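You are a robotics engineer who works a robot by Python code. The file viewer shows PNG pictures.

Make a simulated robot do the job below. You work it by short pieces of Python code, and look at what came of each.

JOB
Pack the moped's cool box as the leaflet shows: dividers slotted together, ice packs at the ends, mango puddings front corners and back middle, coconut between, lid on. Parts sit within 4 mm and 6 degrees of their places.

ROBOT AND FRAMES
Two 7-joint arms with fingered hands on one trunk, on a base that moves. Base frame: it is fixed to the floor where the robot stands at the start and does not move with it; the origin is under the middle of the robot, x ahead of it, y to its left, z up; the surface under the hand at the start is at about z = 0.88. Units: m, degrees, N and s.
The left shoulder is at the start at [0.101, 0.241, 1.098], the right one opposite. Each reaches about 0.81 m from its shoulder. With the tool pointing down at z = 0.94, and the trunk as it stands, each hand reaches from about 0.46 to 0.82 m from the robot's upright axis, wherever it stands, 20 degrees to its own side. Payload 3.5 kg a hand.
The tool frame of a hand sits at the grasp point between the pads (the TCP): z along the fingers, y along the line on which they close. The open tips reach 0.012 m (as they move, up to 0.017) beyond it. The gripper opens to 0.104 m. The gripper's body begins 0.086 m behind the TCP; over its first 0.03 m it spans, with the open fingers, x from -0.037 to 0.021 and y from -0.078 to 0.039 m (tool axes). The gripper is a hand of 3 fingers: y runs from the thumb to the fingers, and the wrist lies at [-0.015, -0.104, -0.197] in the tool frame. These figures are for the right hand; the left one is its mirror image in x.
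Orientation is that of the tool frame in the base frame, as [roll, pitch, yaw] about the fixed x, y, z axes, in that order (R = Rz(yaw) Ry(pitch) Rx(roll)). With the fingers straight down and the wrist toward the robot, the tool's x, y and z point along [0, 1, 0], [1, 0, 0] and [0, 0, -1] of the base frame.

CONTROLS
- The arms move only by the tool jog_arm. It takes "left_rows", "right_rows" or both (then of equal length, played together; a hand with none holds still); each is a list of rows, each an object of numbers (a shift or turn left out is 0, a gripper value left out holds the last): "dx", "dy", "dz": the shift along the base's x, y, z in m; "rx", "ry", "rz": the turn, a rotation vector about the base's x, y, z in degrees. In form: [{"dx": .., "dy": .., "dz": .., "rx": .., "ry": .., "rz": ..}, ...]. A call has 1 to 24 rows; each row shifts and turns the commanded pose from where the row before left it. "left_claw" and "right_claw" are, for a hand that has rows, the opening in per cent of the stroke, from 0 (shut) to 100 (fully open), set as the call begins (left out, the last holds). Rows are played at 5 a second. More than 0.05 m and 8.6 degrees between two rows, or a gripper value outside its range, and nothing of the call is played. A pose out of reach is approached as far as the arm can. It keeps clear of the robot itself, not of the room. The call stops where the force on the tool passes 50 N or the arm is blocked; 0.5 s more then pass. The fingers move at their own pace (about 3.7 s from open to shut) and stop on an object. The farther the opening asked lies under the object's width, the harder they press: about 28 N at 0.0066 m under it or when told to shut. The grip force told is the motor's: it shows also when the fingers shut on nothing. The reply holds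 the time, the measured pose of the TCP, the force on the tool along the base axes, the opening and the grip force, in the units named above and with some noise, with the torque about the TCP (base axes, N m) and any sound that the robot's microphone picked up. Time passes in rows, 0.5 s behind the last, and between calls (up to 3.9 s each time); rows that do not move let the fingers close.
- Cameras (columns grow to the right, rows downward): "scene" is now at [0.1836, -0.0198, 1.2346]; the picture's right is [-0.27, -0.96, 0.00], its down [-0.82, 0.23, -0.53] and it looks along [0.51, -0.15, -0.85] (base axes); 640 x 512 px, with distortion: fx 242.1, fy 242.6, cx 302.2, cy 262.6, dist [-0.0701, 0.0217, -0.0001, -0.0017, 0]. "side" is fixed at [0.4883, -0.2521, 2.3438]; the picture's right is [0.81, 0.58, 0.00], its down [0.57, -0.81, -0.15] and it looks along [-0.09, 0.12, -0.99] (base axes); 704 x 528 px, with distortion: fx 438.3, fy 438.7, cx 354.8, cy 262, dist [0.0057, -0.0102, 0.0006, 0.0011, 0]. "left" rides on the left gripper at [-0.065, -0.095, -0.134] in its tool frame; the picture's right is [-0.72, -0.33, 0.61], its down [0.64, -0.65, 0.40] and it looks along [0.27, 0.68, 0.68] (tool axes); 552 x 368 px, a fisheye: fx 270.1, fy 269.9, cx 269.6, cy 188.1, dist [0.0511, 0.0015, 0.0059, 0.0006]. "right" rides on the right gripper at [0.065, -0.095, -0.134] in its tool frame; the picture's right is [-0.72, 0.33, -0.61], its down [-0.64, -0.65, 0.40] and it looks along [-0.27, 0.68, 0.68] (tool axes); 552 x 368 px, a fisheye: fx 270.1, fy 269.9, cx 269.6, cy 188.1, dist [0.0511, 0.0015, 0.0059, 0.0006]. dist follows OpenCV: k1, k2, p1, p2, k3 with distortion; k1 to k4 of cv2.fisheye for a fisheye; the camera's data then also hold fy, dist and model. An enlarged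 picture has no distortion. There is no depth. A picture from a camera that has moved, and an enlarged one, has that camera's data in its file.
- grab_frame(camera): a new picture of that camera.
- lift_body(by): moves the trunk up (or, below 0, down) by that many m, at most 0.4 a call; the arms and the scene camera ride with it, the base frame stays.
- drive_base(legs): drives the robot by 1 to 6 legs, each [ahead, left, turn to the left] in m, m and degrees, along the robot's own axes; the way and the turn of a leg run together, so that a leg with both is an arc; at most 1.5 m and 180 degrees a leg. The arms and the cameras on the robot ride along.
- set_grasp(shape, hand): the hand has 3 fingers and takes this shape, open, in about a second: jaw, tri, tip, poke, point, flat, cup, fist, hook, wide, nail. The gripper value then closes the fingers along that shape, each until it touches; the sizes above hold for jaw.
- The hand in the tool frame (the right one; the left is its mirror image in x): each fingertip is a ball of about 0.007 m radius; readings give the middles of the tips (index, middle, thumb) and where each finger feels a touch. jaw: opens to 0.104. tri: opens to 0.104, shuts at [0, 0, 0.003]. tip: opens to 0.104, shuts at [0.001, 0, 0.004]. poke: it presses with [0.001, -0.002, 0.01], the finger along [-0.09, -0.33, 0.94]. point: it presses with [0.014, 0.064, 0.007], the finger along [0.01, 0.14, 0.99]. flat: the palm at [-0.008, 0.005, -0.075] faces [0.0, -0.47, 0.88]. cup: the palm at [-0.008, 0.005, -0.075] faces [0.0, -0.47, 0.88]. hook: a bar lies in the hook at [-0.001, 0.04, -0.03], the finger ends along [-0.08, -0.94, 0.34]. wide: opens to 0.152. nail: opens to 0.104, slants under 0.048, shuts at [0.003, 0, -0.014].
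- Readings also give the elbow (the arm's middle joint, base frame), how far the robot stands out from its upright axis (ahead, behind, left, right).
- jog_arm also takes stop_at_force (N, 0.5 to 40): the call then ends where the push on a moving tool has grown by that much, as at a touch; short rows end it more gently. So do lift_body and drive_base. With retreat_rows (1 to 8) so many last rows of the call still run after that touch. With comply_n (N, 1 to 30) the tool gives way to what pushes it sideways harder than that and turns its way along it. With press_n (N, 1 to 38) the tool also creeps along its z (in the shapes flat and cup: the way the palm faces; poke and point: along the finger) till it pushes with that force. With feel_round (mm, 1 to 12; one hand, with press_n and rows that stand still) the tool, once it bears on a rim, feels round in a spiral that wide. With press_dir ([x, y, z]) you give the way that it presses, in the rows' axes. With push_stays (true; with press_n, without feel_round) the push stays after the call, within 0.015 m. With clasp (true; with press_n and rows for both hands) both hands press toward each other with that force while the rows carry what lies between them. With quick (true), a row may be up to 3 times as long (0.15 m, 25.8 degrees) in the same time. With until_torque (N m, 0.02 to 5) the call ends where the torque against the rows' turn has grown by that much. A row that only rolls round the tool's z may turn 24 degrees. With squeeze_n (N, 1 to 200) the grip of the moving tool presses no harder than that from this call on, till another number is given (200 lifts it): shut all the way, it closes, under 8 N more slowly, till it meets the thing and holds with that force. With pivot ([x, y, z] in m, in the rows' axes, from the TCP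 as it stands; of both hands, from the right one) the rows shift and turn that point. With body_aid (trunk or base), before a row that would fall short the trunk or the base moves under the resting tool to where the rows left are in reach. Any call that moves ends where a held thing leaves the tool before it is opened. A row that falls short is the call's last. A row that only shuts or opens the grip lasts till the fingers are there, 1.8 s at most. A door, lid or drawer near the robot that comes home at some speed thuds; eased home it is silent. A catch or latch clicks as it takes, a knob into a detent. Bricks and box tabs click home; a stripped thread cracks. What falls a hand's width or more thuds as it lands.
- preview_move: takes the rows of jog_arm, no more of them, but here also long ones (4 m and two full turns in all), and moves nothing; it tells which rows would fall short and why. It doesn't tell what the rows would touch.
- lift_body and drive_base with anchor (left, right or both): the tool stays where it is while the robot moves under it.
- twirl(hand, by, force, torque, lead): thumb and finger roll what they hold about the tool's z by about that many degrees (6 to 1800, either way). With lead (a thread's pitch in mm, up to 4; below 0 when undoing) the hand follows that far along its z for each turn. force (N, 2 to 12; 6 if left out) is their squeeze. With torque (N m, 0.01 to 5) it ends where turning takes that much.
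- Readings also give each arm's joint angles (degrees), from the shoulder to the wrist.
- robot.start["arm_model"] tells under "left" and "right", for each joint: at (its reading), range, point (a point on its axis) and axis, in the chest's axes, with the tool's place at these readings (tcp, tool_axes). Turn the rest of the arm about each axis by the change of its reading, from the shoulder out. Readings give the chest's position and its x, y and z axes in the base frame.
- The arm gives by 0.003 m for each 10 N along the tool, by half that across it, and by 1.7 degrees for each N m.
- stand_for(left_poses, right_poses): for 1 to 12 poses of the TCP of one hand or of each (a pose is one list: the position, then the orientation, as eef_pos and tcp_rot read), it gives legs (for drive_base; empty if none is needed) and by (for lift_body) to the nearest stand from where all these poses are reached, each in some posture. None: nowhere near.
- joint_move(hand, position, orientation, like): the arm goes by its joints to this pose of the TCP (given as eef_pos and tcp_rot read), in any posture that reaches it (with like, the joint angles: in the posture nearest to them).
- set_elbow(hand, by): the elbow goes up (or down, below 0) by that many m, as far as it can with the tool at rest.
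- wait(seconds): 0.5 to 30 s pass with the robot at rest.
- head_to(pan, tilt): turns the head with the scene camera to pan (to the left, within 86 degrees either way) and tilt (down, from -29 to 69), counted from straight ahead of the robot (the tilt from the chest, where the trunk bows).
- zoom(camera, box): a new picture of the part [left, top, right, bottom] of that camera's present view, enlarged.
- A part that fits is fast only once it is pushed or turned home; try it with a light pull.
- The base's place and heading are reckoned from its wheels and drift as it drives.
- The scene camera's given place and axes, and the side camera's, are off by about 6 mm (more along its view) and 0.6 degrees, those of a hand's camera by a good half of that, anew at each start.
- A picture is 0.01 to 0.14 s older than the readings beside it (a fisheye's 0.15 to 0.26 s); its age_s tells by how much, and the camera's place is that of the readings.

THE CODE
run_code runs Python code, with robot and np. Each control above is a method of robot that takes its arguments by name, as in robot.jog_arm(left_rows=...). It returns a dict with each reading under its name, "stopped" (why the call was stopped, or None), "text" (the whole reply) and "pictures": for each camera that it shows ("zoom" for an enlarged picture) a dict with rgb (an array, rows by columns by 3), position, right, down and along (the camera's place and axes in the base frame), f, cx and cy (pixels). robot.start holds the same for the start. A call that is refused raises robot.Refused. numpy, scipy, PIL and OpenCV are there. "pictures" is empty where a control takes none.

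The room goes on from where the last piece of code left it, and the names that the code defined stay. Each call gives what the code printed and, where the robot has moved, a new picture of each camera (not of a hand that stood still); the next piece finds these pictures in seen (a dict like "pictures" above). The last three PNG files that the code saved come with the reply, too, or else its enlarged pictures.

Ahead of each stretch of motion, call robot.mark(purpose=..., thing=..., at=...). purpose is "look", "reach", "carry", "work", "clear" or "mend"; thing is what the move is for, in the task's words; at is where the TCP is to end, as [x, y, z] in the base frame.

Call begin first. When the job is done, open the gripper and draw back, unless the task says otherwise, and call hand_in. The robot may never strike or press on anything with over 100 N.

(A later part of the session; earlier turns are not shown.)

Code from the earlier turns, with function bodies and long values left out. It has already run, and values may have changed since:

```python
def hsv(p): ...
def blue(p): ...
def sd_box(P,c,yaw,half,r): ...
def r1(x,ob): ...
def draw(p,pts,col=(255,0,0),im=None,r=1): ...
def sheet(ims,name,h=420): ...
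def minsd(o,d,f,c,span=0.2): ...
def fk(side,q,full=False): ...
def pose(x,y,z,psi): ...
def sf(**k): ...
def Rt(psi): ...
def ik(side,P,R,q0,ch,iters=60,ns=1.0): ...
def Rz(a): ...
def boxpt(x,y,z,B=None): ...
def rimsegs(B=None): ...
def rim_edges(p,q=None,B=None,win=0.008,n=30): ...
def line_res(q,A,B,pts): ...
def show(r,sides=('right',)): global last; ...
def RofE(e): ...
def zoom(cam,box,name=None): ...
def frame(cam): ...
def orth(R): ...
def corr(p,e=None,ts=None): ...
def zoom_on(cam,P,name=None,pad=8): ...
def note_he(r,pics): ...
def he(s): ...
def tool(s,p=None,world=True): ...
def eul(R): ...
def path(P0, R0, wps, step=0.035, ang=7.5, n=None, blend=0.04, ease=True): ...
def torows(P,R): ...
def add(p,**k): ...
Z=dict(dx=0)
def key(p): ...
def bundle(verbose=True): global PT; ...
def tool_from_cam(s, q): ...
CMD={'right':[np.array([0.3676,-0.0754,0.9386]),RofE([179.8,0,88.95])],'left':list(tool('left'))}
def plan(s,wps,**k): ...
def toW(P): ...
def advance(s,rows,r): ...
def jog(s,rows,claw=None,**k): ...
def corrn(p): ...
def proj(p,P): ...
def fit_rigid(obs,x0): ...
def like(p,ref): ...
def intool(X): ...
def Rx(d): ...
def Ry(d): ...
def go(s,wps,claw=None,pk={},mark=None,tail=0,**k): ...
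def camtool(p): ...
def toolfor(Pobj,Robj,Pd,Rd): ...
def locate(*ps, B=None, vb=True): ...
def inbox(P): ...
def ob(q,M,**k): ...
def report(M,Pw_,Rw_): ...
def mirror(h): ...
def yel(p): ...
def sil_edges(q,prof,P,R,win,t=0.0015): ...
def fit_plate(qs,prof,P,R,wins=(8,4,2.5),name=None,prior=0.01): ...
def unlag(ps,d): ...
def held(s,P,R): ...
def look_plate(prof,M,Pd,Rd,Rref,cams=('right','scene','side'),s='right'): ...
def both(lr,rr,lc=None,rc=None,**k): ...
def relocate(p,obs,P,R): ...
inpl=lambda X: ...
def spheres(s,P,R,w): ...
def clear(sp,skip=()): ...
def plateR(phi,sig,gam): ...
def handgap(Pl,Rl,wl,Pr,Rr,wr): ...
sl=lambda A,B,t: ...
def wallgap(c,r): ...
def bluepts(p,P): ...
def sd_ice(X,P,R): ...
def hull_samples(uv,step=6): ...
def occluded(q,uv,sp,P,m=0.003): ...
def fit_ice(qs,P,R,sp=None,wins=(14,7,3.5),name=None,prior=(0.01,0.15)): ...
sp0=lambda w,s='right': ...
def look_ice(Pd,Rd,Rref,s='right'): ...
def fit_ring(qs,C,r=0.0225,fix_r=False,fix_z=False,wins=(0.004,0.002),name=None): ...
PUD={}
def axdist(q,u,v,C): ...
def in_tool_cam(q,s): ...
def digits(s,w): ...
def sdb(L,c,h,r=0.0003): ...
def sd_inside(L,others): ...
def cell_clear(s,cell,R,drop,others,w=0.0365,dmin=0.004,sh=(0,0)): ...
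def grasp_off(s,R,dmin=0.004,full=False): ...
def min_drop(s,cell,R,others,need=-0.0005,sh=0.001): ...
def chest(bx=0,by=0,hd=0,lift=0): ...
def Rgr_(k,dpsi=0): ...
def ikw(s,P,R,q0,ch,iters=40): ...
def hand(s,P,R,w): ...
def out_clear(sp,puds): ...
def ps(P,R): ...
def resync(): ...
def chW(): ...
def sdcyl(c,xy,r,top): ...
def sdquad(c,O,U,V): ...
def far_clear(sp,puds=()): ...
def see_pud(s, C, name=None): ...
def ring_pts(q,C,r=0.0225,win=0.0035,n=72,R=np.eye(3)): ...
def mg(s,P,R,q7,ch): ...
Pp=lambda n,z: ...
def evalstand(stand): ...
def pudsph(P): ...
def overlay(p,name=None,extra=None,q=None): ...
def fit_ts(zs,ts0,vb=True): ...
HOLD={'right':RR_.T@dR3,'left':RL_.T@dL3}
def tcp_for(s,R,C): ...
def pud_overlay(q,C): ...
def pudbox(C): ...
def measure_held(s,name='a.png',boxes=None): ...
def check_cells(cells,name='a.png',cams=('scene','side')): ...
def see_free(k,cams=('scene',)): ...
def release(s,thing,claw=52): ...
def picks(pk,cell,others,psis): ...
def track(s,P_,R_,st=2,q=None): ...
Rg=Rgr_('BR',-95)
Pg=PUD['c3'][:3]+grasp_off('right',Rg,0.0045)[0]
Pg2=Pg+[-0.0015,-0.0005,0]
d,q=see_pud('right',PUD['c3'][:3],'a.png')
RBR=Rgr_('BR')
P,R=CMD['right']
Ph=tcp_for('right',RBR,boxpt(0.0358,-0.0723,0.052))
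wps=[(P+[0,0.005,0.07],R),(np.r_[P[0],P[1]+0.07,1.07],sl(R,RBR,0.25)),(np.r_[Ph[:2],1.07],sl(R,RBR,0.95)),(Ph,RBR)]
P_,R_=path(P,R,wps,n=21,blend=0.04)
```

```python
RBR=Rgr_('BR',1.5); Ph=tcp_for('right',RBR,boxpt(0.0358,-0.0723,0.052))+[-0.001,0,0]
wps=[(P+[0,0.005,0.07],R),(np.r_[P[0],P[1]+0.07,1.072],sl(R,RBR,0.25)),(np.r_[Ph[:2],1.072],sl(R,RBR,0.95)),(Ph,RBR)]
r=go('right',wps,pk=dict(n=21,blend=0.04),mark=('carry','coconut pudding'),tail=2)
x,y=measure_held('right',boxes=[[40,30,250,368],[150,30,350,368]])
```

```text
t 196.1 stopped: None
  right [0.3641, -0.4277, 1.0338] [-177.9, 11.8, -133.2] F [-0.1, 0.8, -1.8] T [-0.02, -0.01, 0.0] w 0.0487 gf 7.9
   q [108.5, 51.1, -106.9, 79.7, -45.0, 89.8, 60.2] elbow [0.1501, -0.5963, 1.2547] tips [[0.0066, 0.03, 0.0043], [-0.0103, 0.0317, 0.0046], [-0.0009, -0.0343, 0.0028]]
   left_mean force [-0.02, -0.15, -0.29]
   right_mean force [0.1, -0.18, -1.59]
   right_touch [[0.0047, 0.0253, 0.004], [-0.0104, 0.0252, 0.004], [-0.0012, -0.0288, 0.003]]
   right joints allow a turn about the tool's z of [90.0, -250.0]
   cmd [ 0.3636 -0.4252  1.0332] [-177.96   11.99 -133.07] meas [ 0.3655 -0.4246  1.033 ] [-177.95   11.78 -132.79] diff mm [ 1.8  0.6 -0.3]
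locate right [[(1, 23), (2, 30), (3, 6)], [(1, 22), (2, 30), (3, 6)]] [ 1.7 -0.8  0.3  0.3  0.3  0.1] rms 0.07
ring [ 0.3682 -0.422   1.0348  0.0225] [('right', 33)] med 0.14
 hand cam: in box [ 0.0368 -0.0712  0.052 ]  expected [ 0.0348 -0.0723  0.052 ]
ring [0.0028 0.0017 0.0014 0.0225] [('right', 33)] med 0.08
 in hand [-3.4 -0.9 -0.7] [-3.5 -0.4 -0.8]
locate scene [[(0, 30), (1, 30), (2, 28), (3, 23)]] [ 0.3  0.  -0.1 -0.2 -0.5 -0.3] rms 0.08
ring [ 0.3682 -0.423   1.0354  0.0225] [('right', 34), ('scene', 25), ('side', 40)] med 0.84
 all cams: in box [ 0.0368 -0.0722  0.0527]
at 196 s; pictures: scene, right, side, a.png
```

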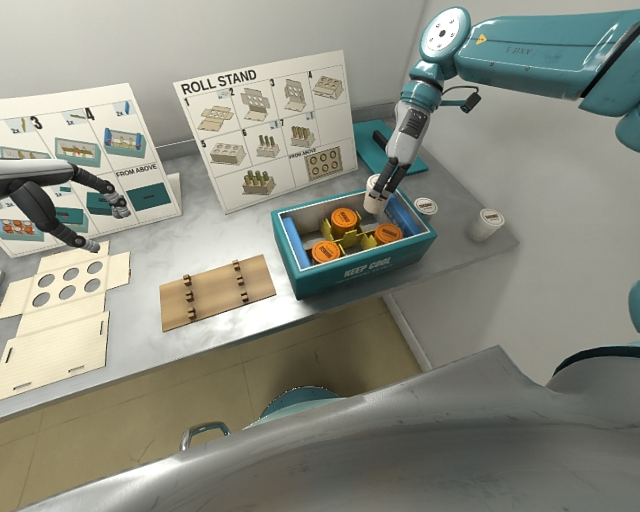

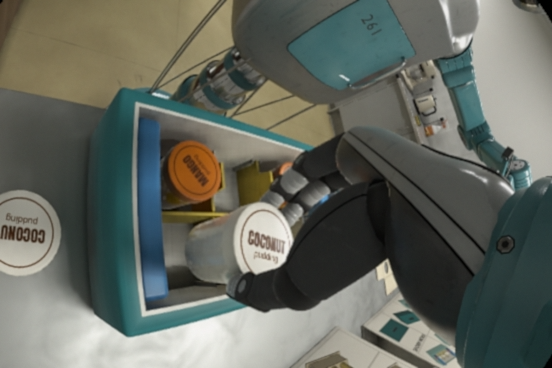

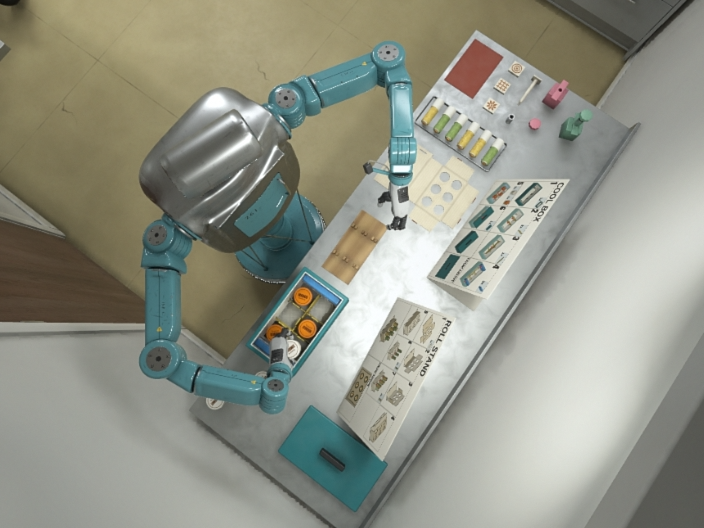

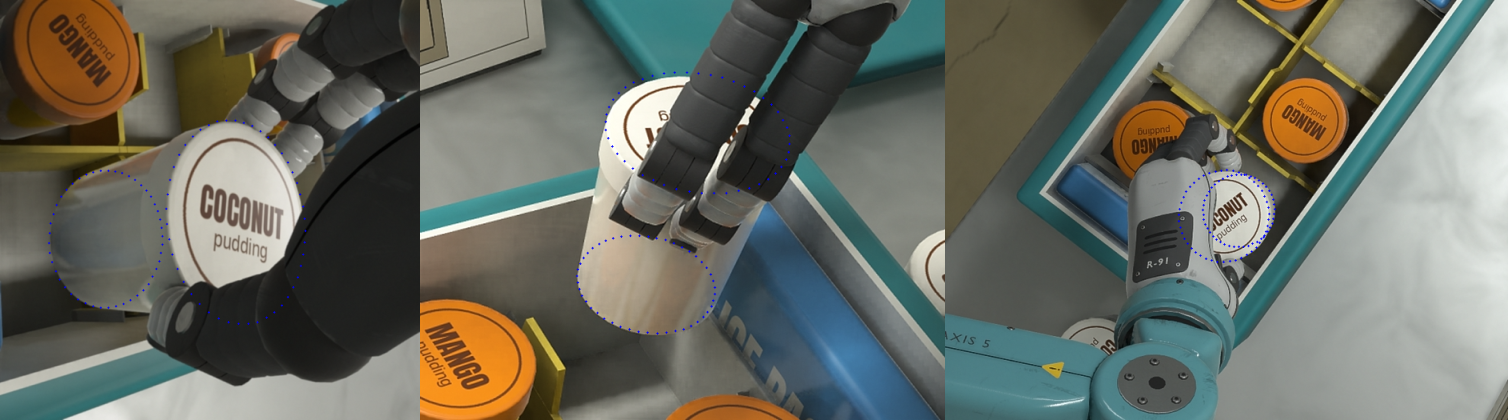

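```python
P,R=CMD['right']; r=go('right',[(P+[-0.0008,0,-0.02],R),(P+[-0.0008,0,-0.0762],R)],pk=dict(n=12,blend=0.01),mark=('carry','coconut pudding'),stop_at_force=2.5)
check_cells(['BR'])
```

```text
t 200.3 stopped: stopped in row 12 (right hand): the force on the tool changed by as much as was asked; the commanded pose now lies on the row's line, as far along as the tool got
  right [0.3628, -0.4276, 0.9573] [-177.9, 11.8, -133.2] F [0.5, 0.1, 1.1] T [0.01, -0.04, 0.0] w 0.0487 gf 8.1
   q [102.1, 50.2, -110.8, 78.9, -46.5, 81.9, 54.7] elbow [0.157, -0.5931, 1.2273] tips [[0.0066, 0.03, 0.0043], [-0.0103, 0.0317, 0.0046], [-0.0009, -0.0343, 0.0028]]
   right_touch [[0.0049, 0.0248, 0.0044], [-0.0105, 0.0244, 0.0041], [-0.0009, -0.0291, 0.0032]]
   right joints allow a turn about the tool's z of [90.0, -240.0]
   stopped in row 12 (right hand) the force on the tool changed by as much as was asked; the commanded pose now lies on the row's line, as far along as the tool got
   cmd [ 0.3628 -0.4252  0.957 ] [-177.96   11.99 -133.07] meas [ 0.364  -0.4246  0.9573] [-177.9    11.78 -132.87] diff mm [1.1 0.6 0.3]
   (cmd reset)
locate scene [[(0, 30), (1, 30), (2, 23), (3, 26)]] [ 0.1  0.1 -0.   0.  -0.3 -0.2] rms 0.07
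locate side [[(0, 30), (1, 30), (2, 19), (3, 27)]] [ 0.   0.   0.  -0.   0.1  0.3] rms 0.09
ring [ 0.367  -0.423   0.9606  0.0225] [('scene', 26), ('side', 40)] med 0.23
BR off mm [-0.9  0.8  0.1]
at 200 s; pictures: scene, right, side, a.png
```

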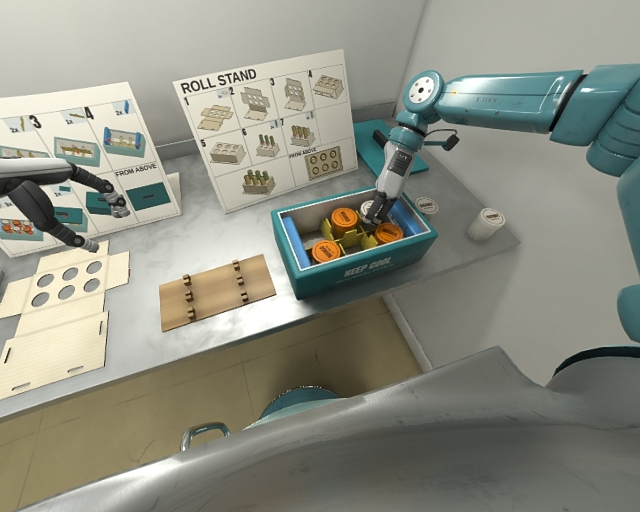

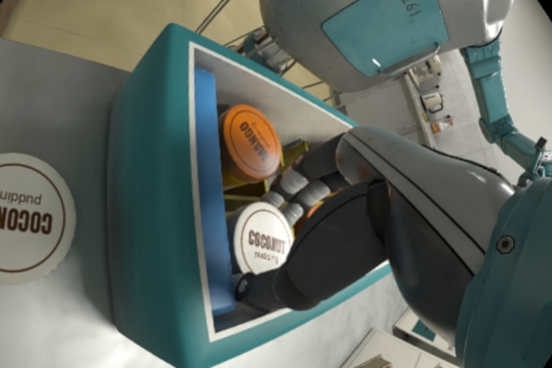

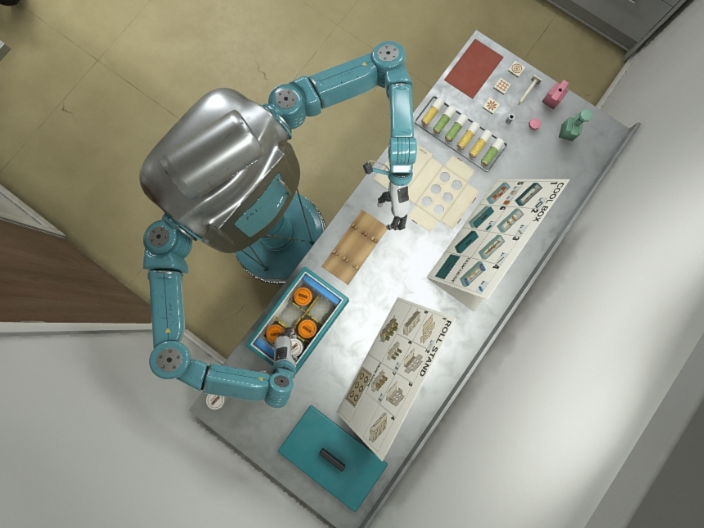

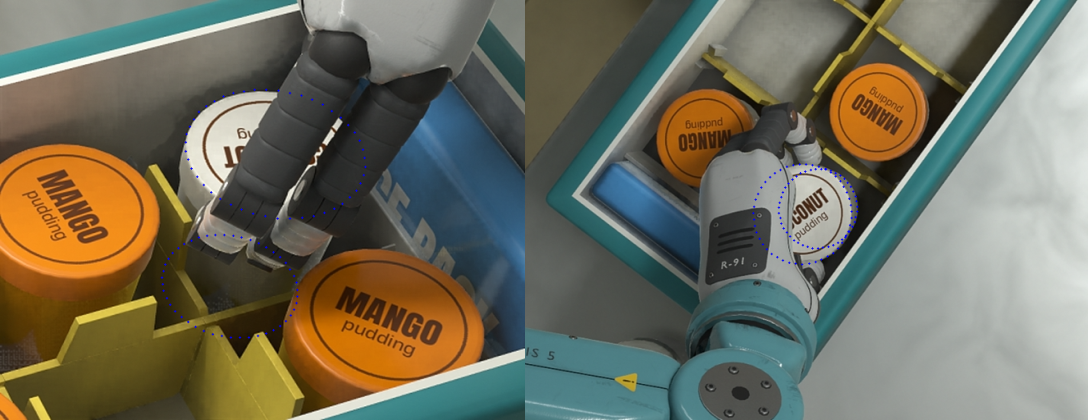

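```python
CMD['right']=[np.array([0.3628,-0.4252,0.9572]),RBR]
r=release('right','coconut pudding',52); check_cells(['BR']); CH=chW()
P,R=CMD['right']; Rg=Rgr_('BL',-25); Pg=PUD['c1'][:3]+grasp_off('right',Rg,0.0045)[0]; Pg2=Pg+[-0.0013,-0.0005,-0.0005]
wps=[(P+[0,-0.012,0.028],sl(R,Rg,0.1)),(Pg2+[0,0,0.085],sl(R,Rg,0.9)),(Pg2+[0,0,0.045],Rg),(Pg2,Rg)]
P_,R_=path(P,R,wps,n=16,blend=0.04); rows=torows(P_,R_); print(robot.preview_move(right_rows=rows)['text'],max(np.linalg.norm([w['rx'],w['ry'],w['rz']]) for w in rows))
print([out_clear(hand('right',P_[i],R_[i].as_matrix(),0.043),['c1','c2']) for i in range(17)]); track('right',P_,R_,3)
def leaf_clear(sp):
    c,r=sp; return round(float((sdquad(c,[0.59,-0.517,0.88],[-0.045,0.42,0],[0.146,0.021,0.264])-r).min())*1000)
print([leaf_clear(hand('right',P_[i],R_[i].as_matrix(),0.043)) for i in range(17)])
```

```text
t 202.7 stopped: None
  right [0.3628, -0.4261, 1.0077] [-177.9, 11.8, -133.1] F [-0.5, -0.1, 0.4] T [0.03, 0.02, -0.03] w 0.0538 gf 0.0
   q [107.1, 51.1, -108.7, 80.3, -45.4, 86.9, 58.6] elbow [0.1484, -0.5948, 1.2459] tips [[0.006, 0.0327, 0.004], [-0.0114, 0.0334, 0.0044], [0.0002, -0.035, 0.0032]]
   right joints allow a turn about the tool's z of [90.0, -250.0]
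   cmd [ 0.3628 -0.4252  1.0072] [-177.96   11.99 -133.07] meas [ 0.3636 -0.4236  1.0076] [-177.89   11.78 -132.78] diff mm [0.8 1.6 0.4]
locate scene [[(0, 30), (1, 30), (2, 26), (3, 26)]] [ 0.1  0.  -0.1 -0.2 -0.3 -0.3] rms 0.07
locate side [[(0, 30), (1, 30), (2, 17), (3, 29)]] [ 0.  -0.  -0.1 -0.1  0.1  0.5] rms 0.10
ring [ 0.367  -0.4229  0.9607  0.0225] [('scene', 44), ('side', 50)] med 0.19
BR off mm [-0.9  0.9  0.1]
every row is in reach
right fingertips at the last pose, as now bent (base frame): [[0.316, -0.581, 0.941], [0.31, -0.566, 0.935], [0.379, -0.552, 0.942]] 5.333466169243224
[(10, 'box'), (21, 'box'), (35, 'box'), (36, 'box'), (35, 'box'), (34, 'box'), (34, 'box'), (33, 'box'), (32, 'box'), (33, 'box'), (40, 'box'), (51, 'box'), (55, 'box'), (44, 'box'), (23, 'c1'), (8, 'c1'), (6, 'c1')]
0 [ 0.363 -0.425  1.007] [ 106.   52. -107.   80.  -46.   87.   59.] 28 0.0 elbow [ 0.151 -0.594  1.245] wrist [ 0.415 -0.511  1.207]
3 [ 0.361 -0.452  1.034] [ 115.   46. -117.   75.  -45.   97.   49.] 18 0.0 elbow [ 0.164 -0.576  1.278] wrist [ 0.432 -0.505  1.24 ]
6 [ 0.356 -0.488  1.032] [ 118.   43. -124.   73.  -51.  102.   36.] 13 0.0 elbow [ 0.173 -0.562  1.292] wrist [ 0.44  -0.496  1.239]
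9 [ 0.351 -0.524  1.031] [ 121.   41. -129.   76.  -60.  105.   25.] 10 0.0 elbow [ 0.174 -0.558  1.3  ] wrist [ 0.437 -0.486  1.233]
12 [ 0.346 -0.559  1.024] [ 121.   42. -131.   82.  -72.  106.   17.] 9 0.0 elbow [ 0.169 -0.563  1.301] wrist [ 0.422 -0.476  1.218]
15 [ 0.346 -0.561  0.956] [ 111.   43. -128.   84.  -83.  102.   17.] 13 0.0 elbow [ 0.18  -0.564  1.259] wrist [ 0.413 -0.46   1.144]
16 [ 0.346 -0.561  0.944] [ 108.   43. -127.   83.  -84.  101.   17.] 14 0.0 elbow [ 0.182 -0.563  1.251] wrist [ 0.413 -0.46   1.131]
[213, 218, 225, 226, 227, 228, 229, 230, 231, 233, 235, 237, 237, 228, 216, 207, 203]
at 203 s; pictures: scene, right, side, a.png
```

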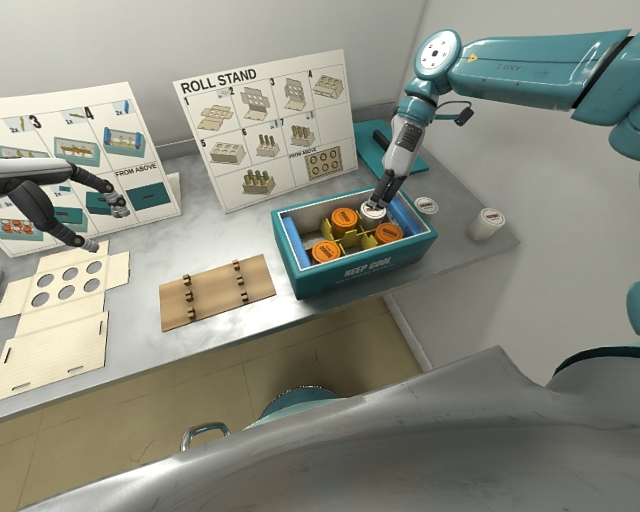

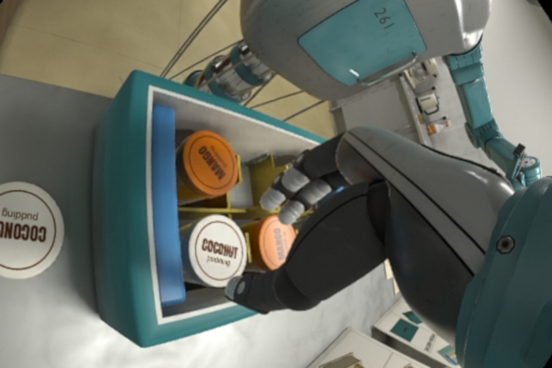

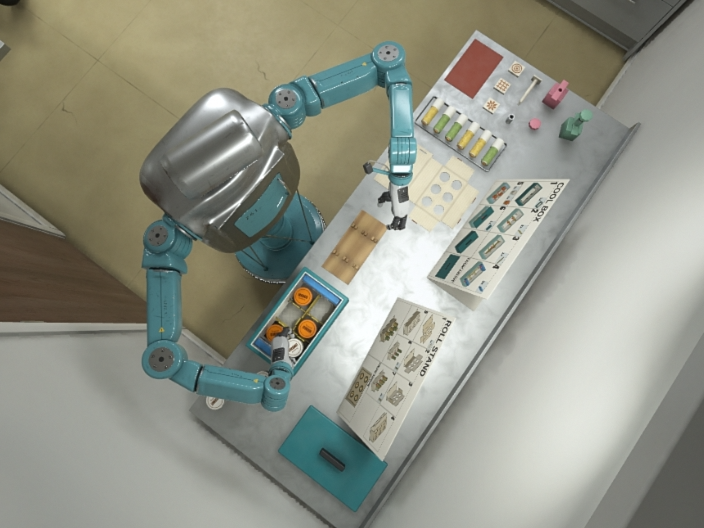

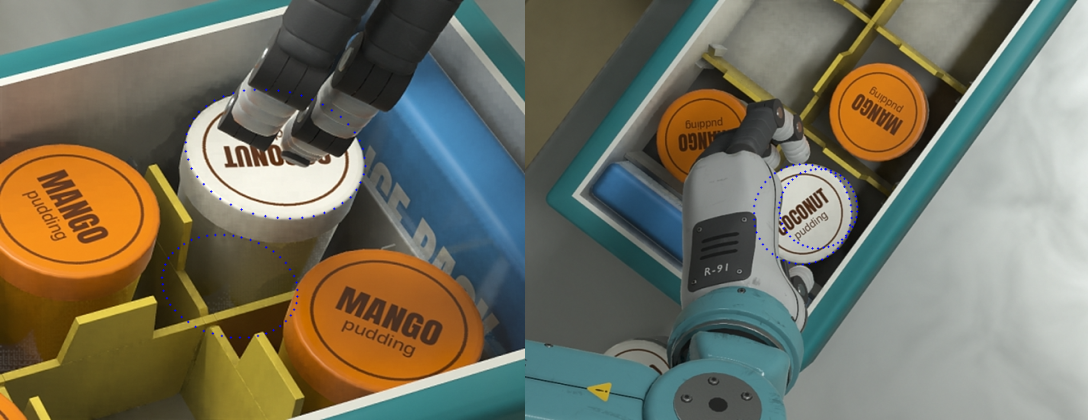

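```python
r=go('right',wps,70,pk=dict(n=16,blend=0.04),mark=('reach','coconut pudding'),tail=2)
d,q=see_pud('right',PUD['c1'][:3],'a.png'); print(d,-grasp_off('right',Rg,0.0045)[0])
```

```text
t 206.5 stopped: None
  right [0.3449, -0.5621, 0.9444] [-177.9, -17.4, -70.5] F [-0.5, -0.3, 0.3] T [0.01, 0.02, 0.01] w 0.0731 gf 0.0
   q [107.6, 42.5, -125.5, 83.0, -84.7, 101.4, 17.9] elbow [0.1808, -0.5659, 1.2481] tips [[0.0057, 0.0435, 0.0042], [-0.0107, 0.0438, 0.0041], [0.0001, -0.0436, 0.0029]]
   left_mean force [-0.13, -0.01, 0.2]
   right_mean force [0.05, -0.15, -0.48]
   right joints allow a turn about the tool's z of [160.0, -180.0]
   cmd [ 0.3459 -0.5615  0.9435] [-177.91  -16.99  -70.61] meas [ 0.3473 -0.5594  0.9443] [-177.89  -17.31  -70.28] diff mm [1.4 2.1 0.8]
ring [-0.0012 -0.0006  0.0005  0.0225] [('right', 54)] med 0.07
[-0.0012 -0.0006  0.0005] [-0.0002  0.0009  0.0028]
at 206 s; pictures: scene, right, side, a.png
```

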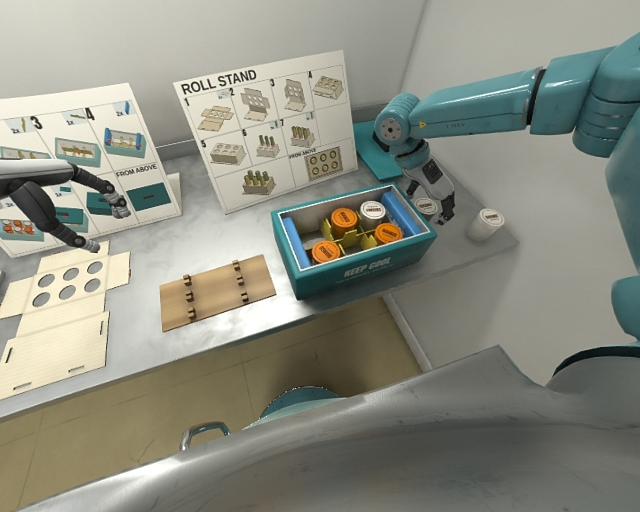

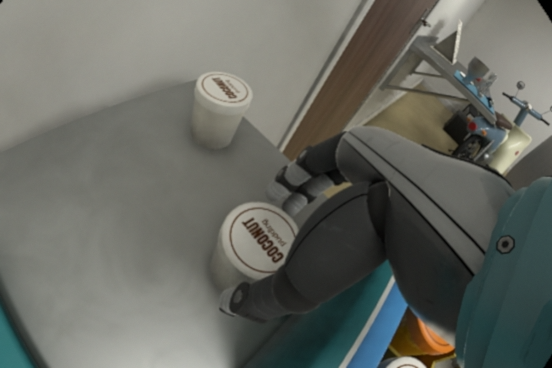

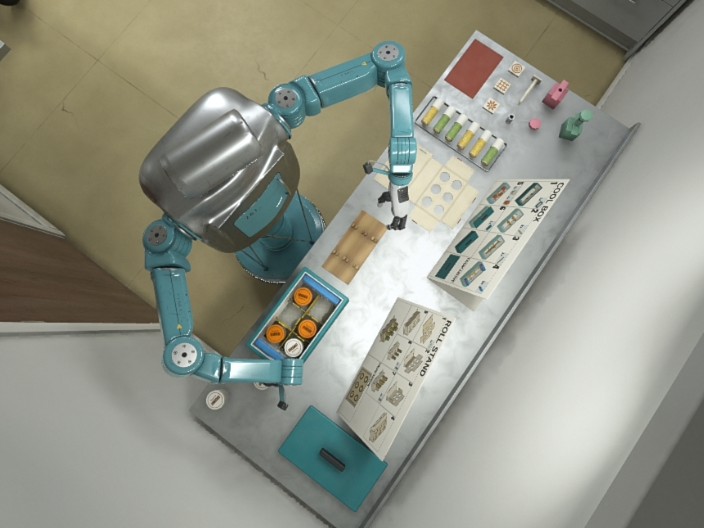

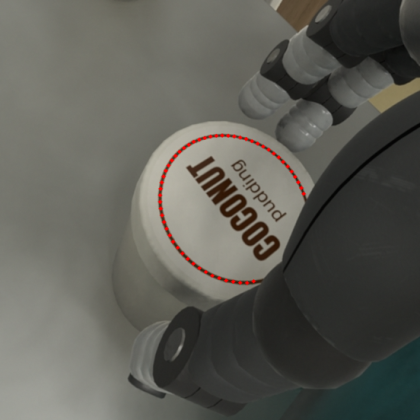

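```python
r=jog('right',[dict(dx=-0.0007,dy=-0.0015,dz=-0.001)]+[Z]*2,0,squeeze_n=8)
d,q=see_pud('right',PUD['c1'][:3],'a.png'); HOLD['right']=tool('right')[1].T@d; print(HOLD['right'])
print([(p,min_drop('right','BL',Rgr_('BL',p),['BM','FL','FR'])) for p in range(-6,7,1)])
RBL=Rgr_('BL',0.3); P,R=CMD['right']
Ph=tcp_for('right',RBL,boxpt(0.0358,0.0723,0.052))+[-0.001,-0.001,0]
wps=[(P+[0,0,0.075],R),(np.r_[P[0],P[1]+0.025,1.07],sl(R,RBL,0.15)),(np.r_[Ph[:2],1.07],RBL),(Ph,RBL)]
P_,R_=path(P,R,wps,n=20,blend=0.04); print(robot.preview_move(right_rows=torows(P_,R_))['text'])
print([out_clear(pudsph(p),['c2'])[0] for p in P_]); print([handgap(*CMD['left'],0.035,P_[i],R_[i].as_matrix(),0.033) for i in (15,20)],leaf_clear(hand('right',Ph-[0,0,0.075],RBL,0.033))); track('right',P_,R_,4)
```

```text
t 207.6 stopped: None
  right [0.3451, -0.5648, 0.9433] [-177.9, -17.4, -70.5] F [-0.7, -0.4, -0.8] T [-0.02, 0.0, 0.0] w 0.0522 gf 3.2
   q [107.5, 42.7, -125.6, 83.1, -84.9, 101.3, 17.8] elbow [0.1786, -0.5641, 1.2491] tips [[0.0057, 0.031, 0.0047], [-0.0121, 0.0309, 0.004], [0.0006, -0.0357, 0.0032]]
   left_mean force [0.16, -0.12, 0.21]
   right_mean force [0.2, 0.07, -0.16]
   right_touch [[0.0055, 0.0252, 0.0043], [-0.0095, 0.0252, 0.005], [-0.0007, -0.0306, 0.0029]]
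   right joints allow a turn about the tool's z of [160.0, -180.0]
   cmd [ 0.3452 -0.563   0.9425] [-177.91  -16.99  -70.61] meas [ 0.3477 -0.5619  0.9434] [-177.86  -17.37  -70.32] diff mm [2.5 1.1 0.9]
ring [-0.0007  0.0011  0.0015  0.0225] [('right', 48)] med 0.15
[-0.0007  0.0002 -0.0018]
[(-6, 30), (-5, 30), (-4, 30), (-3, 30), (-2, 16), (-1, 0), (0, 0), (1, 0), (2, 2), (3, 4), (4, 4), (5, 6), (6, 6)]
every row is in reach
right fingertips at the last pose, as now bent (base frame): [[0.353, -0.309, 1.03], [0.341, -0.297, 1.025], [0.396, -0.257, 1.032]]
[27, 27, 27, 27, 24, 20, 21, 18, 13, 13, 13, 13, 13, 13, 13, 13, 13, 13, 6, -12, -24]
[np.float64(0.233), np.float64(0.157)] 173
0 [ 0.345 -0.563  0.943] [ 108.   43. -127.   83.  -84.  101.   17.] 14 0.0 elbow [ 0.181 -0.564  1.25 ] wrist [ 0.413 -0.462  1.13 ]
4 [ 0.345 -0.56   1.021] [ 122.   42. -132.   86.  -77.  106.   15.] 9 0.0 elbow [ 0.169 -0.562  1.302] wrist [ 0.412 -0.458  1.208]
8 [ 0.348 -0.502  1.07 ] [ 130.   35. -134.   91.  -70.  106.   16.] 9 0.0 elbow [ 0.176 -0.531  1.345] wrist [ 0.403 -0.394  1.258]
12 [ 0.357 -0.412  1.07 ] [ 130.   22. -131.   92.  -63.  103.   20.] 12 0.0 elbow [ 0.203 -0.472  1.359] wrist [ 0.397 -0.298  1.258]
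16 [ 0.365 -0.322  1.07 ] [ 129.    8. -129.   87.  -58.  102.   19.] 13 0.0 elbow [ 0.222 -0.4    1.365] wrist [ 0.39  -0.203  1.258]
20 [ 0.369 -0.28   1.033] [ 123.    2. -127.   83.  -61.  100.   21.] 15 0.0 elbow [ 0.238 -0.367  1.336] wrist [ 0.386 -0.16   1.221]
at 208 s; pictures: scene, right, side, a.png
```

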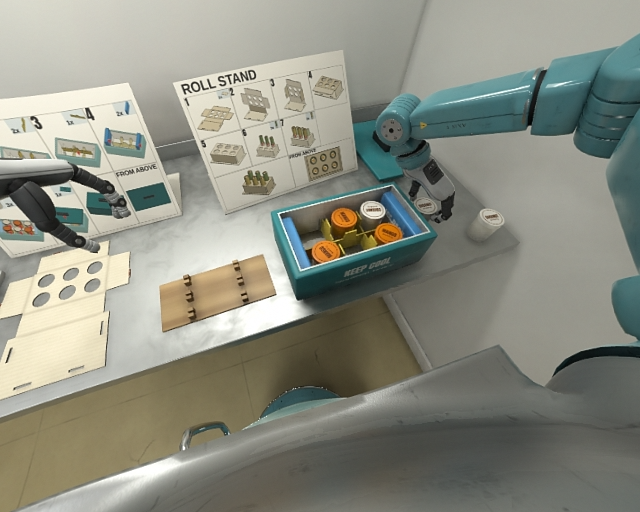

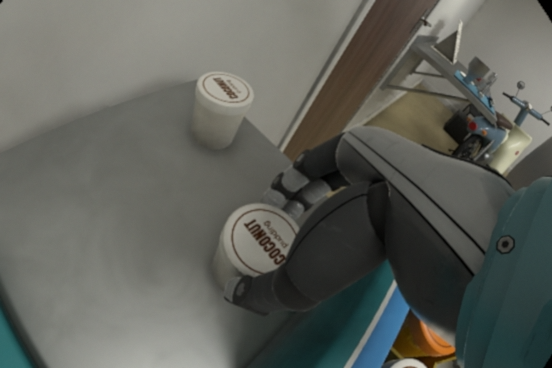

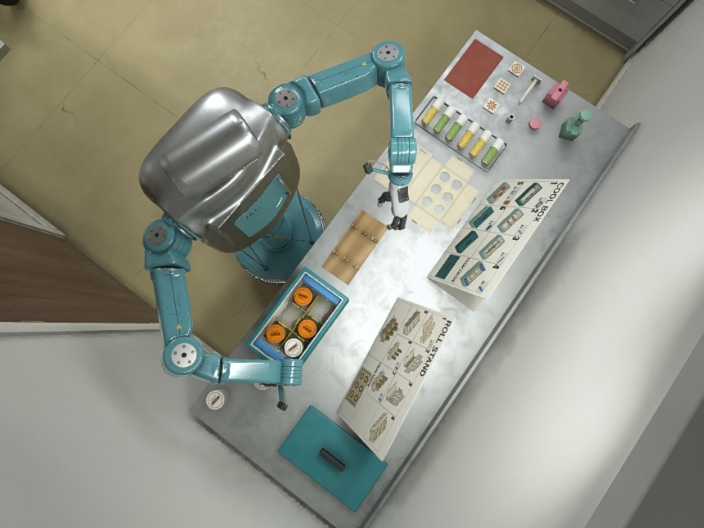

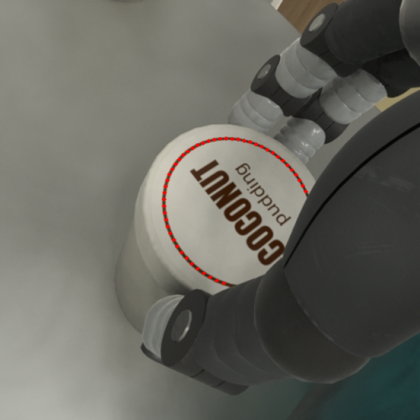

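```python
r=jog('right',[Z])
assert r['right_finger_force']>7
d,q=see_pud('right',PUD['c1'][:3]); HOLD['right']=tool('right')[1].T@d; print(HOLD['right'])
Ph=tcp_for('right',RBL,boxpt(0.0358,0.0723,0.052))+[-0.0015,-0.001,0]
wps=[(P+[0,0,0.075],R),(np.r_[P[0],P[1]+0.025,1.07],sl(R,RBL,0.15)),(np.r_[Ph[:2],1.07],RBL),(Ph,RBL)]
r=go('right',wps,pk=dict(n=20,blend=0.04),mark=('carry','coconut pudding'),tail=2)
x,y=measure_held('right',boxes=[[100,0,350,200],[50,150,350,368]])
```

```text
t 208.3 stopped: None
  right [0.3452, -0.5647, 0.9434] [-177.9, -17.4, -70.6] F [-0.5, 0.3, 0.3] T [0.01, 0.04, -0.01] w 0.0485 gf 7.8
   q [107.5, 42.7, -125.6, 83.0, -84.9, 101.3, 17.8] elbow [0.1786, -0.5641, 1.2491] tips [[0.006, 0.0302, 0.0047], [-0.0121, 0.0309, 0.004], [0.0006, -0.0349, 0.0036]]
   left_mean force [-0.02, -0.02, -0.01]
   right_mean force [-0.1, -0.03, -0.19]
   right_touch [[0.0051, 0.0252, 0.0043], [-0.0096, 0.0256, 0.0044], [-0.0009, -0.029, 0.0018]]
   right joints allow a turn about the tool's z of [160.0, -180.0]
   cmd [ 0.3452 -0.563   0.9425] [-177.91  -16.99  -70.61] meas [ 0.3477 -0.5618  0.9435] [-177.89  -17.37  -70.32] diff mm [2.5 1.2 1. ]
ring [-0.0001  0.0019  0.0012  0.0225] [('right', 47)] med 0.16
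[-0.0014 -0.0006 -0.0017]
t 212.8 stopped: None
  right [0.3697, -0.2826, 1.0331] [-178.0, -17.0, -45.3] F [0.9, -0.1, -1.3] T [-0.04, 0.0, -0.03] w 0.0485 gf 7.7
   q [118.6, 4.3, -120.7, 82.8, -65.4, 104.8, 23.4] elbow [0.2477, -0.3802, 1.3188] tips [[0.006, 0.0302, 0.0047], [-0.0108, 0.0295, 0.0044], [0.0006, -0.0349, 0.0036]]
   left_mean force [-0.02, -0.07, -0.12]
   right_mean force [0.08, -0.05, -1.81]
   right_touch [[0.0064, 0.0254, 0.0041], [-0.0101, 0.0249, 0.0053], [-0.0009, -0.0302, 0.0025]]
   right joints allow a turn about the tool's z of [150.0, -180.0]
   cmd [ 0.3682 -0.2812  1.0336] [-177.91  -16.99  -45.31] meas [ 0.3702 -0.28    1.0331] [-178.03  -16.97  -45.07] diff mm [ 2.   1.1 -0.4]
locate right [[(1, 12), (2, 30), (3, 18)], [(0, 23), (1, 12), (3, 30)]] [ 1.4  0.7 -1.3 -0.9 -0.6 -0.5] rms 0.06
ring [ 0.3704 -0.2774  1.0358  0.0225] [('right', 45)] med 0.18
 hand cam: in box [0.0374 0.0734 0.053 ]  expected [0.0343 0.0713 0.052 ]
ring [-0.      0.002   0.0017  0.0225] [('right', 45)] med 0.17
 in hand [-0.8 -1.4 -2. ] [-1.4 -0.6 -1.7]
locate scene [[(0, 30), (1, 30), (2, 30), (3, 19)]] [ 0.2  0.1 -0.1 -0.2 -0.3 -0.3] rms 0.06
ring [ 0.3703 -0.2778  1.0354  0.0225] [('right', 45), ('scene', 63), ('side', 40)] med 0.51
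 all cams: in box [0.0373 0.073  0.0526]
at 213 s; pictures: scene, right, side, a.png
```

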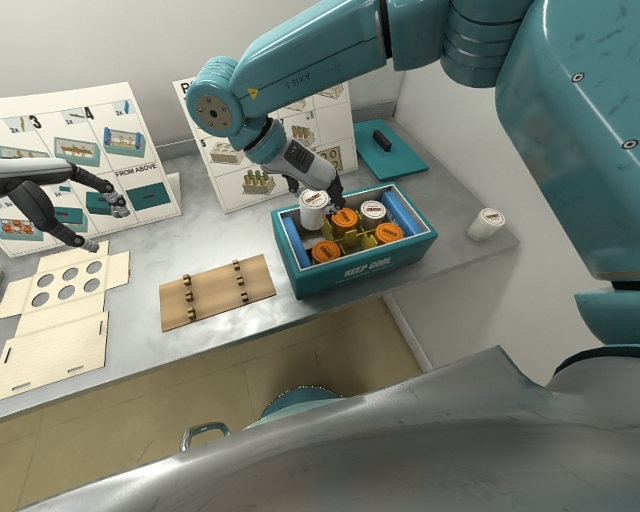

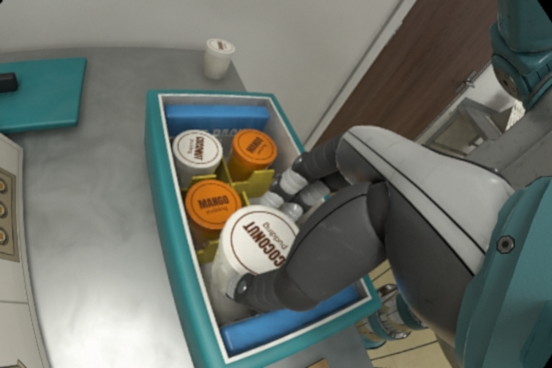

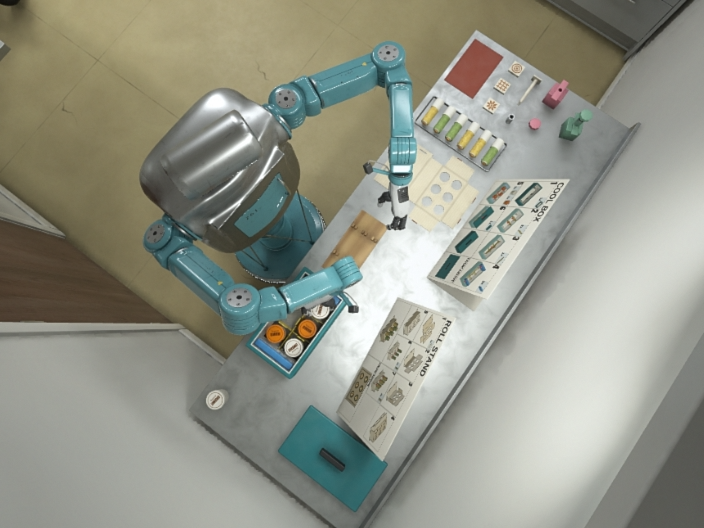

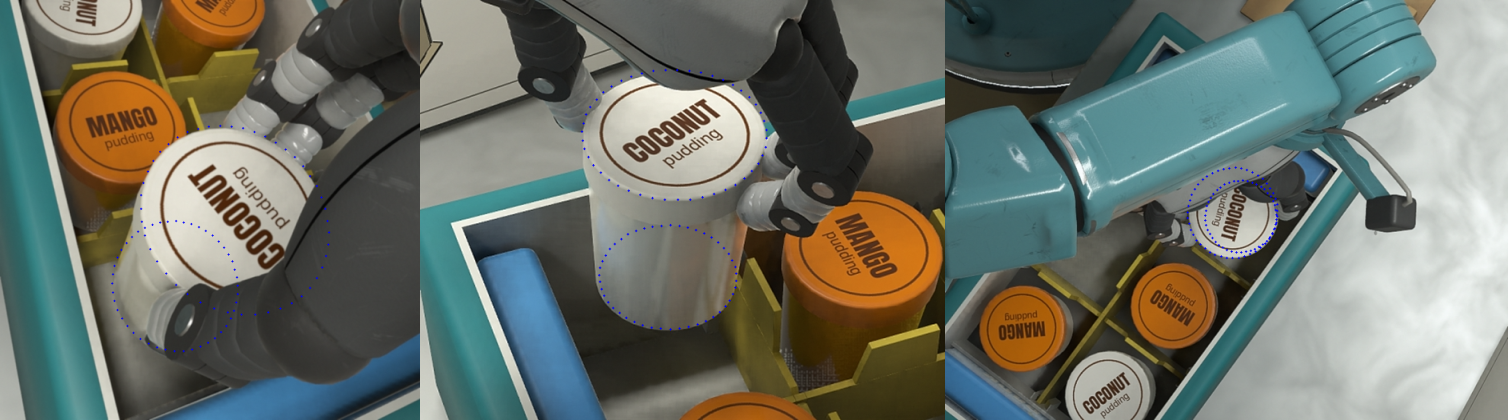

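```python
P,R=CMD['right']; Pe=P+[-0.0012,-0.0007,-0.0757]
r=go('right',[(P+[-0.0012,-0.0007,-0.02],R),(Pe,R)],pk=dict(n=12,blend=0.01),mark=('carry','coconut pudding'),stop_at_force=2.5)
check_cells(['BL'])
```

```text
t 216.3 stopped: None
  right [0.3667, -0.2839, 0.9588] [-178.0, -17.0, -45.4] F [0.2, -0.1, -1.7] T [0.02, 0.0, 0.02] w 0.0485 gf 7.7
   q [111.8, 2.3, -125.6, 82.1, -68.9, 97.5, 25.6] elbow [0.2551, -0.371, 1.2774] tips [[0.006, 0.0302, 0.0047], [-0.0108, 0.0295, 0.0044], [0.0006, -0.0349, 0.0036]]
   right_touch [[0.0066, 0.0244, 0.0042], [-0.0095, 0.0247, 0.005], [-0.001, -0.0298, 0.0028]]
   right joints allow a turn about the tool's z of [140.0, -190.0]
   cmd [ 0.367  -0.2819  0.9579] [-177.91  -16.99  -45.31] meas [ 0.3679 -0.2809  0.9586] [-177.93  -17.06  -45.16] diff mm [0.9 1.  0.8]
locate scene [[(0, 30), (1, 30), (2, 30), (3, 19)]] [ 0.1  0.   0.  -0.1 -0.3 -0.2] rms 0.07
locate side [[(0, 7), (1, 11), (2, 30), (3, 30)]] [ 0.1 -0.  -0.1 -0.   0.1  0.4] rms 0.13
ring [ 0.368  -0.2786  0.9615  0.0225] [('scene', 46), ('side', 40)] med 0.52
BL off mm [-1.5 -0.8  1. ]
at 216 s; pictures: scene, right, side, a.png
```

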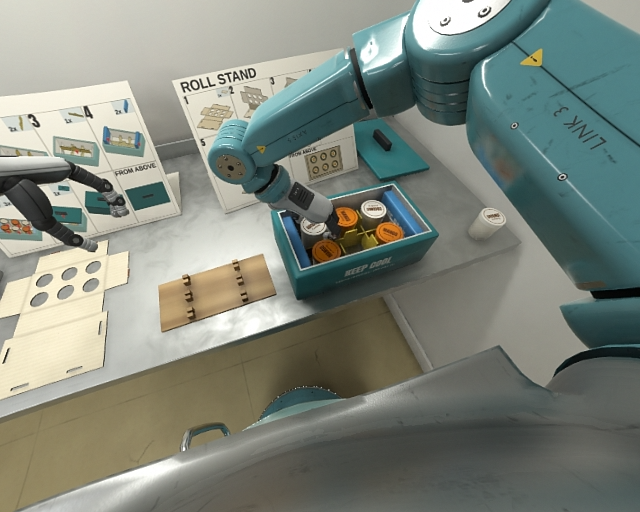

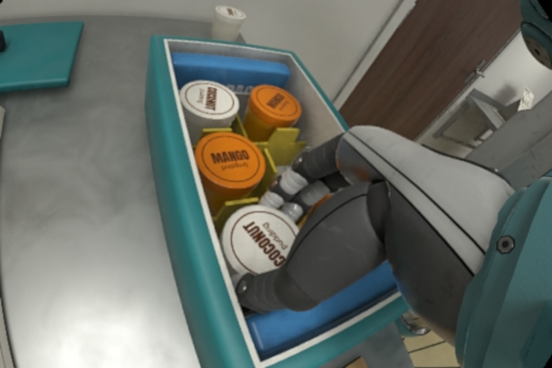

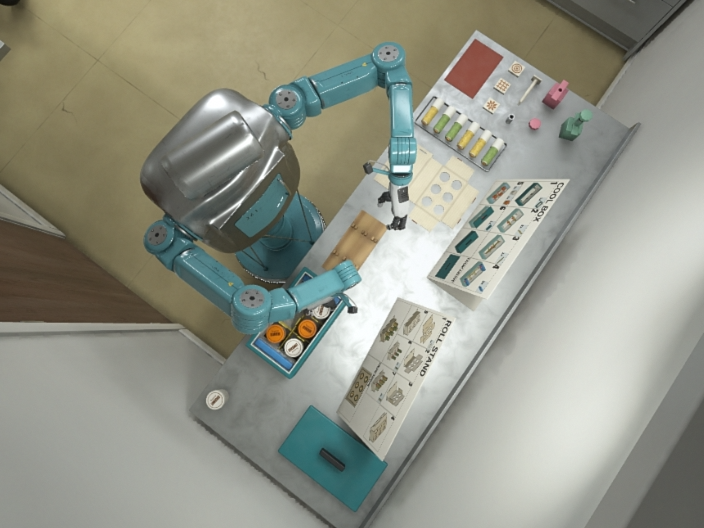

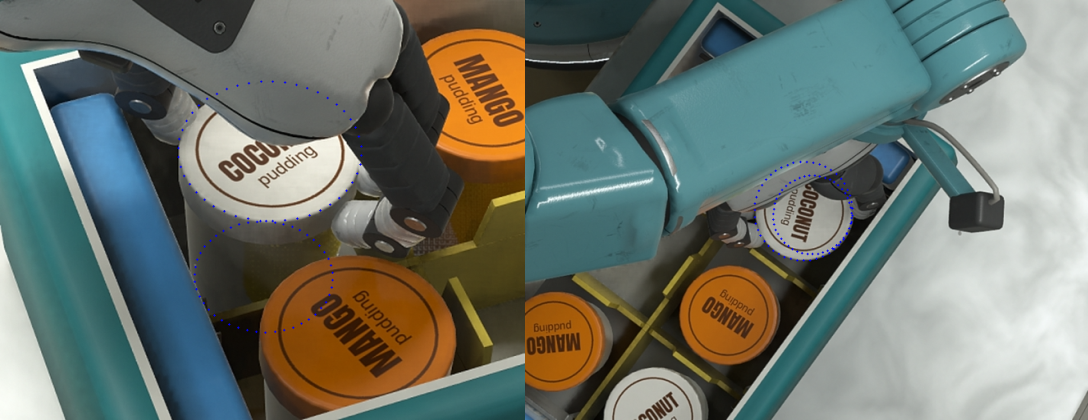

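```python
r=jog('right',[dict(dx=0.0005,dy=0.0001,dz=-0.0014)],stop_at_force=2.5)
r=release('right','coconut pudding',52); check_cells(['BL']); CH=chW()
oth=['BM','FL','FR','BR','BL']
for t in (-5,-3,0,2):
    for l in (-16,-12,-8): print(t,l,[(p,min_drop('right','FM',Rt(p)@Rx(t)@Ry(l),oth)) for p in range(39,49,1)])
P,R=CMD['right']; Rg=Rgr_('FM',0); Pg=PUD['c2'][:3]+grasp_off('right',Rg,0.0045)[0]; Pg2=Pg+[-0.0015,-0.001,-0.0008]
wps=[(P+[-0.003,-0.012,0.028],sl(R,Rg,0.03)),(Pg2+[0.003,0.01,0.085],Rg),(Pg2+[0,0,0.045],Rg),(Pg2,Rg)]
P_,R_=path(P,R,wps,n=21,blend=0.04); rows=torows(P_,R_); print(robot.preview_move(right_rows=rows)['text'],max(np.linalg.norm([w['rx'],w['ry'],w['rz']]) for w in rows))
print([out_clear(hand('right',P_[i],R_[i].as_matrix(),0.043),['c2']) for i in range(22)]); track('right',P_,R_,3)
```

```text
t 216.9 stopped: None
  right [0.3671, -0.2841, 0.9574] [-178.0, -17.0, -45.4] F [-0.6, -1.1, 1.1] T [-0.01, -0.02, -0.01] w 0.0485 gf 7.4
   q [111.6, 2.2, -125.7, 81.8, -69.0, 97.5, 25.4] elbow [0.2564, -0.371, 1.278] tips [[0.006, 0.0302, 0.0047], [-0.0108, 0.0295, 0.0044], [0.0006, -0.0349, 0.0036]]
   right_touch [[0.0052, 0.0254, 0.0036], [-0.0098, 0.0249, 0.0046], [-0.0008, -0.0303, 0.0012]]
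   right joints allow a turn about the tool's z of [140.0, -190.0]
   cmd [ 0.3675 -0.2818  0.9565] [-177.91  -16.99  -45.31] meas [ 0.3689 -0.2806  0.9577] [-177.98  -17.05  -45.11] diff mm [1.3 1.1 1.3]
t 219.6 stopped: None
  right [0.3677, -0.2818, 1.0064] [-178.0, -17.0, -45.4] F [-0.2, 0.7, -0.1] T [-0.02, -0.02, -0.01] w 0.0545 gf 0.1
   q [116.9, 3.7, -122.6, 83.3, -66.2, 102.0, 24.3] elbow [0.2491, -0.3792, 1.3065] tips [[0.0057, 0.0335, 0.0032], [-0.0115, 0.0342, 0.0039], [0.0001, -0.036, 0.0039]]
   right joints allow a turn about the tool's z of [140.0, -190.0]
   cmd [ 0.3675 -0.2818  1.0065] [-177.91  -16.99  -45.31] meas [ 0.3688 -0.2786  1.0068] [-177.92  -16.98  -45.02] diff mm [1.3 3.1 0.3]
locate scene [[(0, 30), (1, 30), (2, 30), (3, 20)]] [ 0.2  0.   0.1 -0.2 -0.3 -0.2] rms 0.07
locate side [[(0, 7), (1, 13), (2, 30), (3, 30)]] [ 0.  -0.  -0.  -0.   0.1  0.4] rms 0.07
ring [ 0.3689 -0.2784  0.9605  0.0225] [('scene', 72), ('side', 43)] med 0.20
BL off mm [-0.5 -0.6 -0.1]
-5 -16 [(39, 4), (40, 4), (41, 4), (42, 4), (43, 2), (44, 2), (45, 4), (46, 4), (47, 16), (48, 20)]
-5 -12 [(39, 4), (40, 4), (41, 4), (42, 4), (43, 2), (44, 2), (45, 2), (46, 16), (47, 20), (48, 30)]
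-5 -8 [(39, 4), (40, 4), (41, 4), (42, 2), (43, 2), (44, 14), (45, 16), (46, 20), (47, 30), (48, 30)]
-3 -16 [(39, 4), (40, 4), (41, 4), (42, 2), (43, 2), (44, 2), (45, 4), (46, 6), (47, 8), (48, 8)]
-3 -12 [(39, 4), (40, 4), (41, 4), (42, 2), (43, 2), (44, 2), (45, 4), (46, 6), (47, 14), (48, 18)]
-3 -8 [(39, 4), (40, 4), (41, 4), (42, 2), (43, 2), (44, 0), (45, 12), (46, 14), (47, 16), (48, 18)]
0 -16 [(39, 4), (40, 4), (41, 4), (42, 2), (43, 2), (44, 4), (45, 6), (46, 6), (47, 8), (48, 8)]
0 -12 [(39, 4), (40, 4), (41, 4), (42, 2), (43, 2), (44, 2), (45, 4), (46, 6), (47, 6), (48, 8)]
0 -8 [(39, 4), (40, 4), (41, 4), (42, 2), (43, 2), (44, 2), (45, 4), (46, 6), (47, 8), (48, 12)]
2 -16 [(39, 4), (40, 4), (41, 2), (42, 2), (43, 4), (44, 4), (45, 6), (46, 8), (47, 8), (48, 8)]
2 -12 [(39, 4), (40, 4), (41, 4), (42, 2), (43, 2), (44, 4), (45, 6), (46, 8), (47, 8), (48, 8)]
2 -8 [(39, 6), (40, 6), (41, 4), (42, 4), (43, 2), (44, 4), (45, 6), (46, 6), (47, 8), (48, 8)]
every row is in reach
right fingertips at the last pose, as now bent (base frame): [[0.289, -0.714, 0.938], [0.276, -0.726, 0.942], [0.237, -0.667, 0.937]] 5.677174608060597
[(8, 'box'), (20, 'box'), (35, 'box'), (37, 'box'), (37, 'box'), (36, 'box'), (35, 'box'), (34, 'box'), (32, 'box'), (32, 'box'), (31, 'box'), (30, 'box'), (31, 'box'), (43, 'box'), (63, 'box'), (75, 'c2'), (72, 'c2'), (57, 'wall'), (45, 'wall'), (25, 'c2'), (8, 'c2'), (7, 'c2')]
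0 [ 0.368 -0.282  1.006] [ 119.    3. -126.   84.  -64.   99.   23.] 16 0.0 elbow [ 0.246 -0.371  1.317] wrist [ 0.385 -0.161  1.194]
3 [ 0.356 -0.327  1.034] [ 126.   10. -128.   95.  -67.   99.   14.] 16 0.0 elbow [ 0.228 -0.411  1.348] wrist [ 0.365 -0.203  1.219]
6 [ 0.337 -0.402  1.032] [ 128.   25. -130.  110.  -80.   99.   -1.] 16 0.0 elbow [ 0.202 -0.483  1.35 ] wrist [ 0.33  -0.274  1.216]
9 [ 0.319 -0.476  1.031] [ 130.   42. -131.  121.  -97.  102.  -21.] 13 0.0 elbow [ 0.155 -0.561  1.332] wrist [ 0.295 -0.35   1.214]
12 [ 0.3   -0.551  1.029] [ 129.   64. -128.  127. -117.  105.  -51.] 10 0.0 elbow [ 0.079 -0.631  1.282] wrist [ 0.261 -0.43   1.213]
15 [ 0.281 -0.625  1.027] [ 115.   85. -109.  127. -131.  100.  -88.] 15 0.0 elbow [-0.008 -0.661  1.224] wrist [ 0.23  -0.514  1.215]
18 [ 0.266 -0.686  1.007] [  96.   95.  -93.  122. -134.   83. -111.] 22 0.0 elbow [-0.061 -0.662  1.215] wrist [ 0.207 -0.584  1.197]
21 [ 0.264 -0.691  0.941] [  80.   94.  -91.  118. -141.   74. -102.] 23 0.0 elbow [-0.052 -0.663  1.214] wrist [ 0.205 -0.589  1.131]
at 220 s; pictures: scene, right, side, a.png
```

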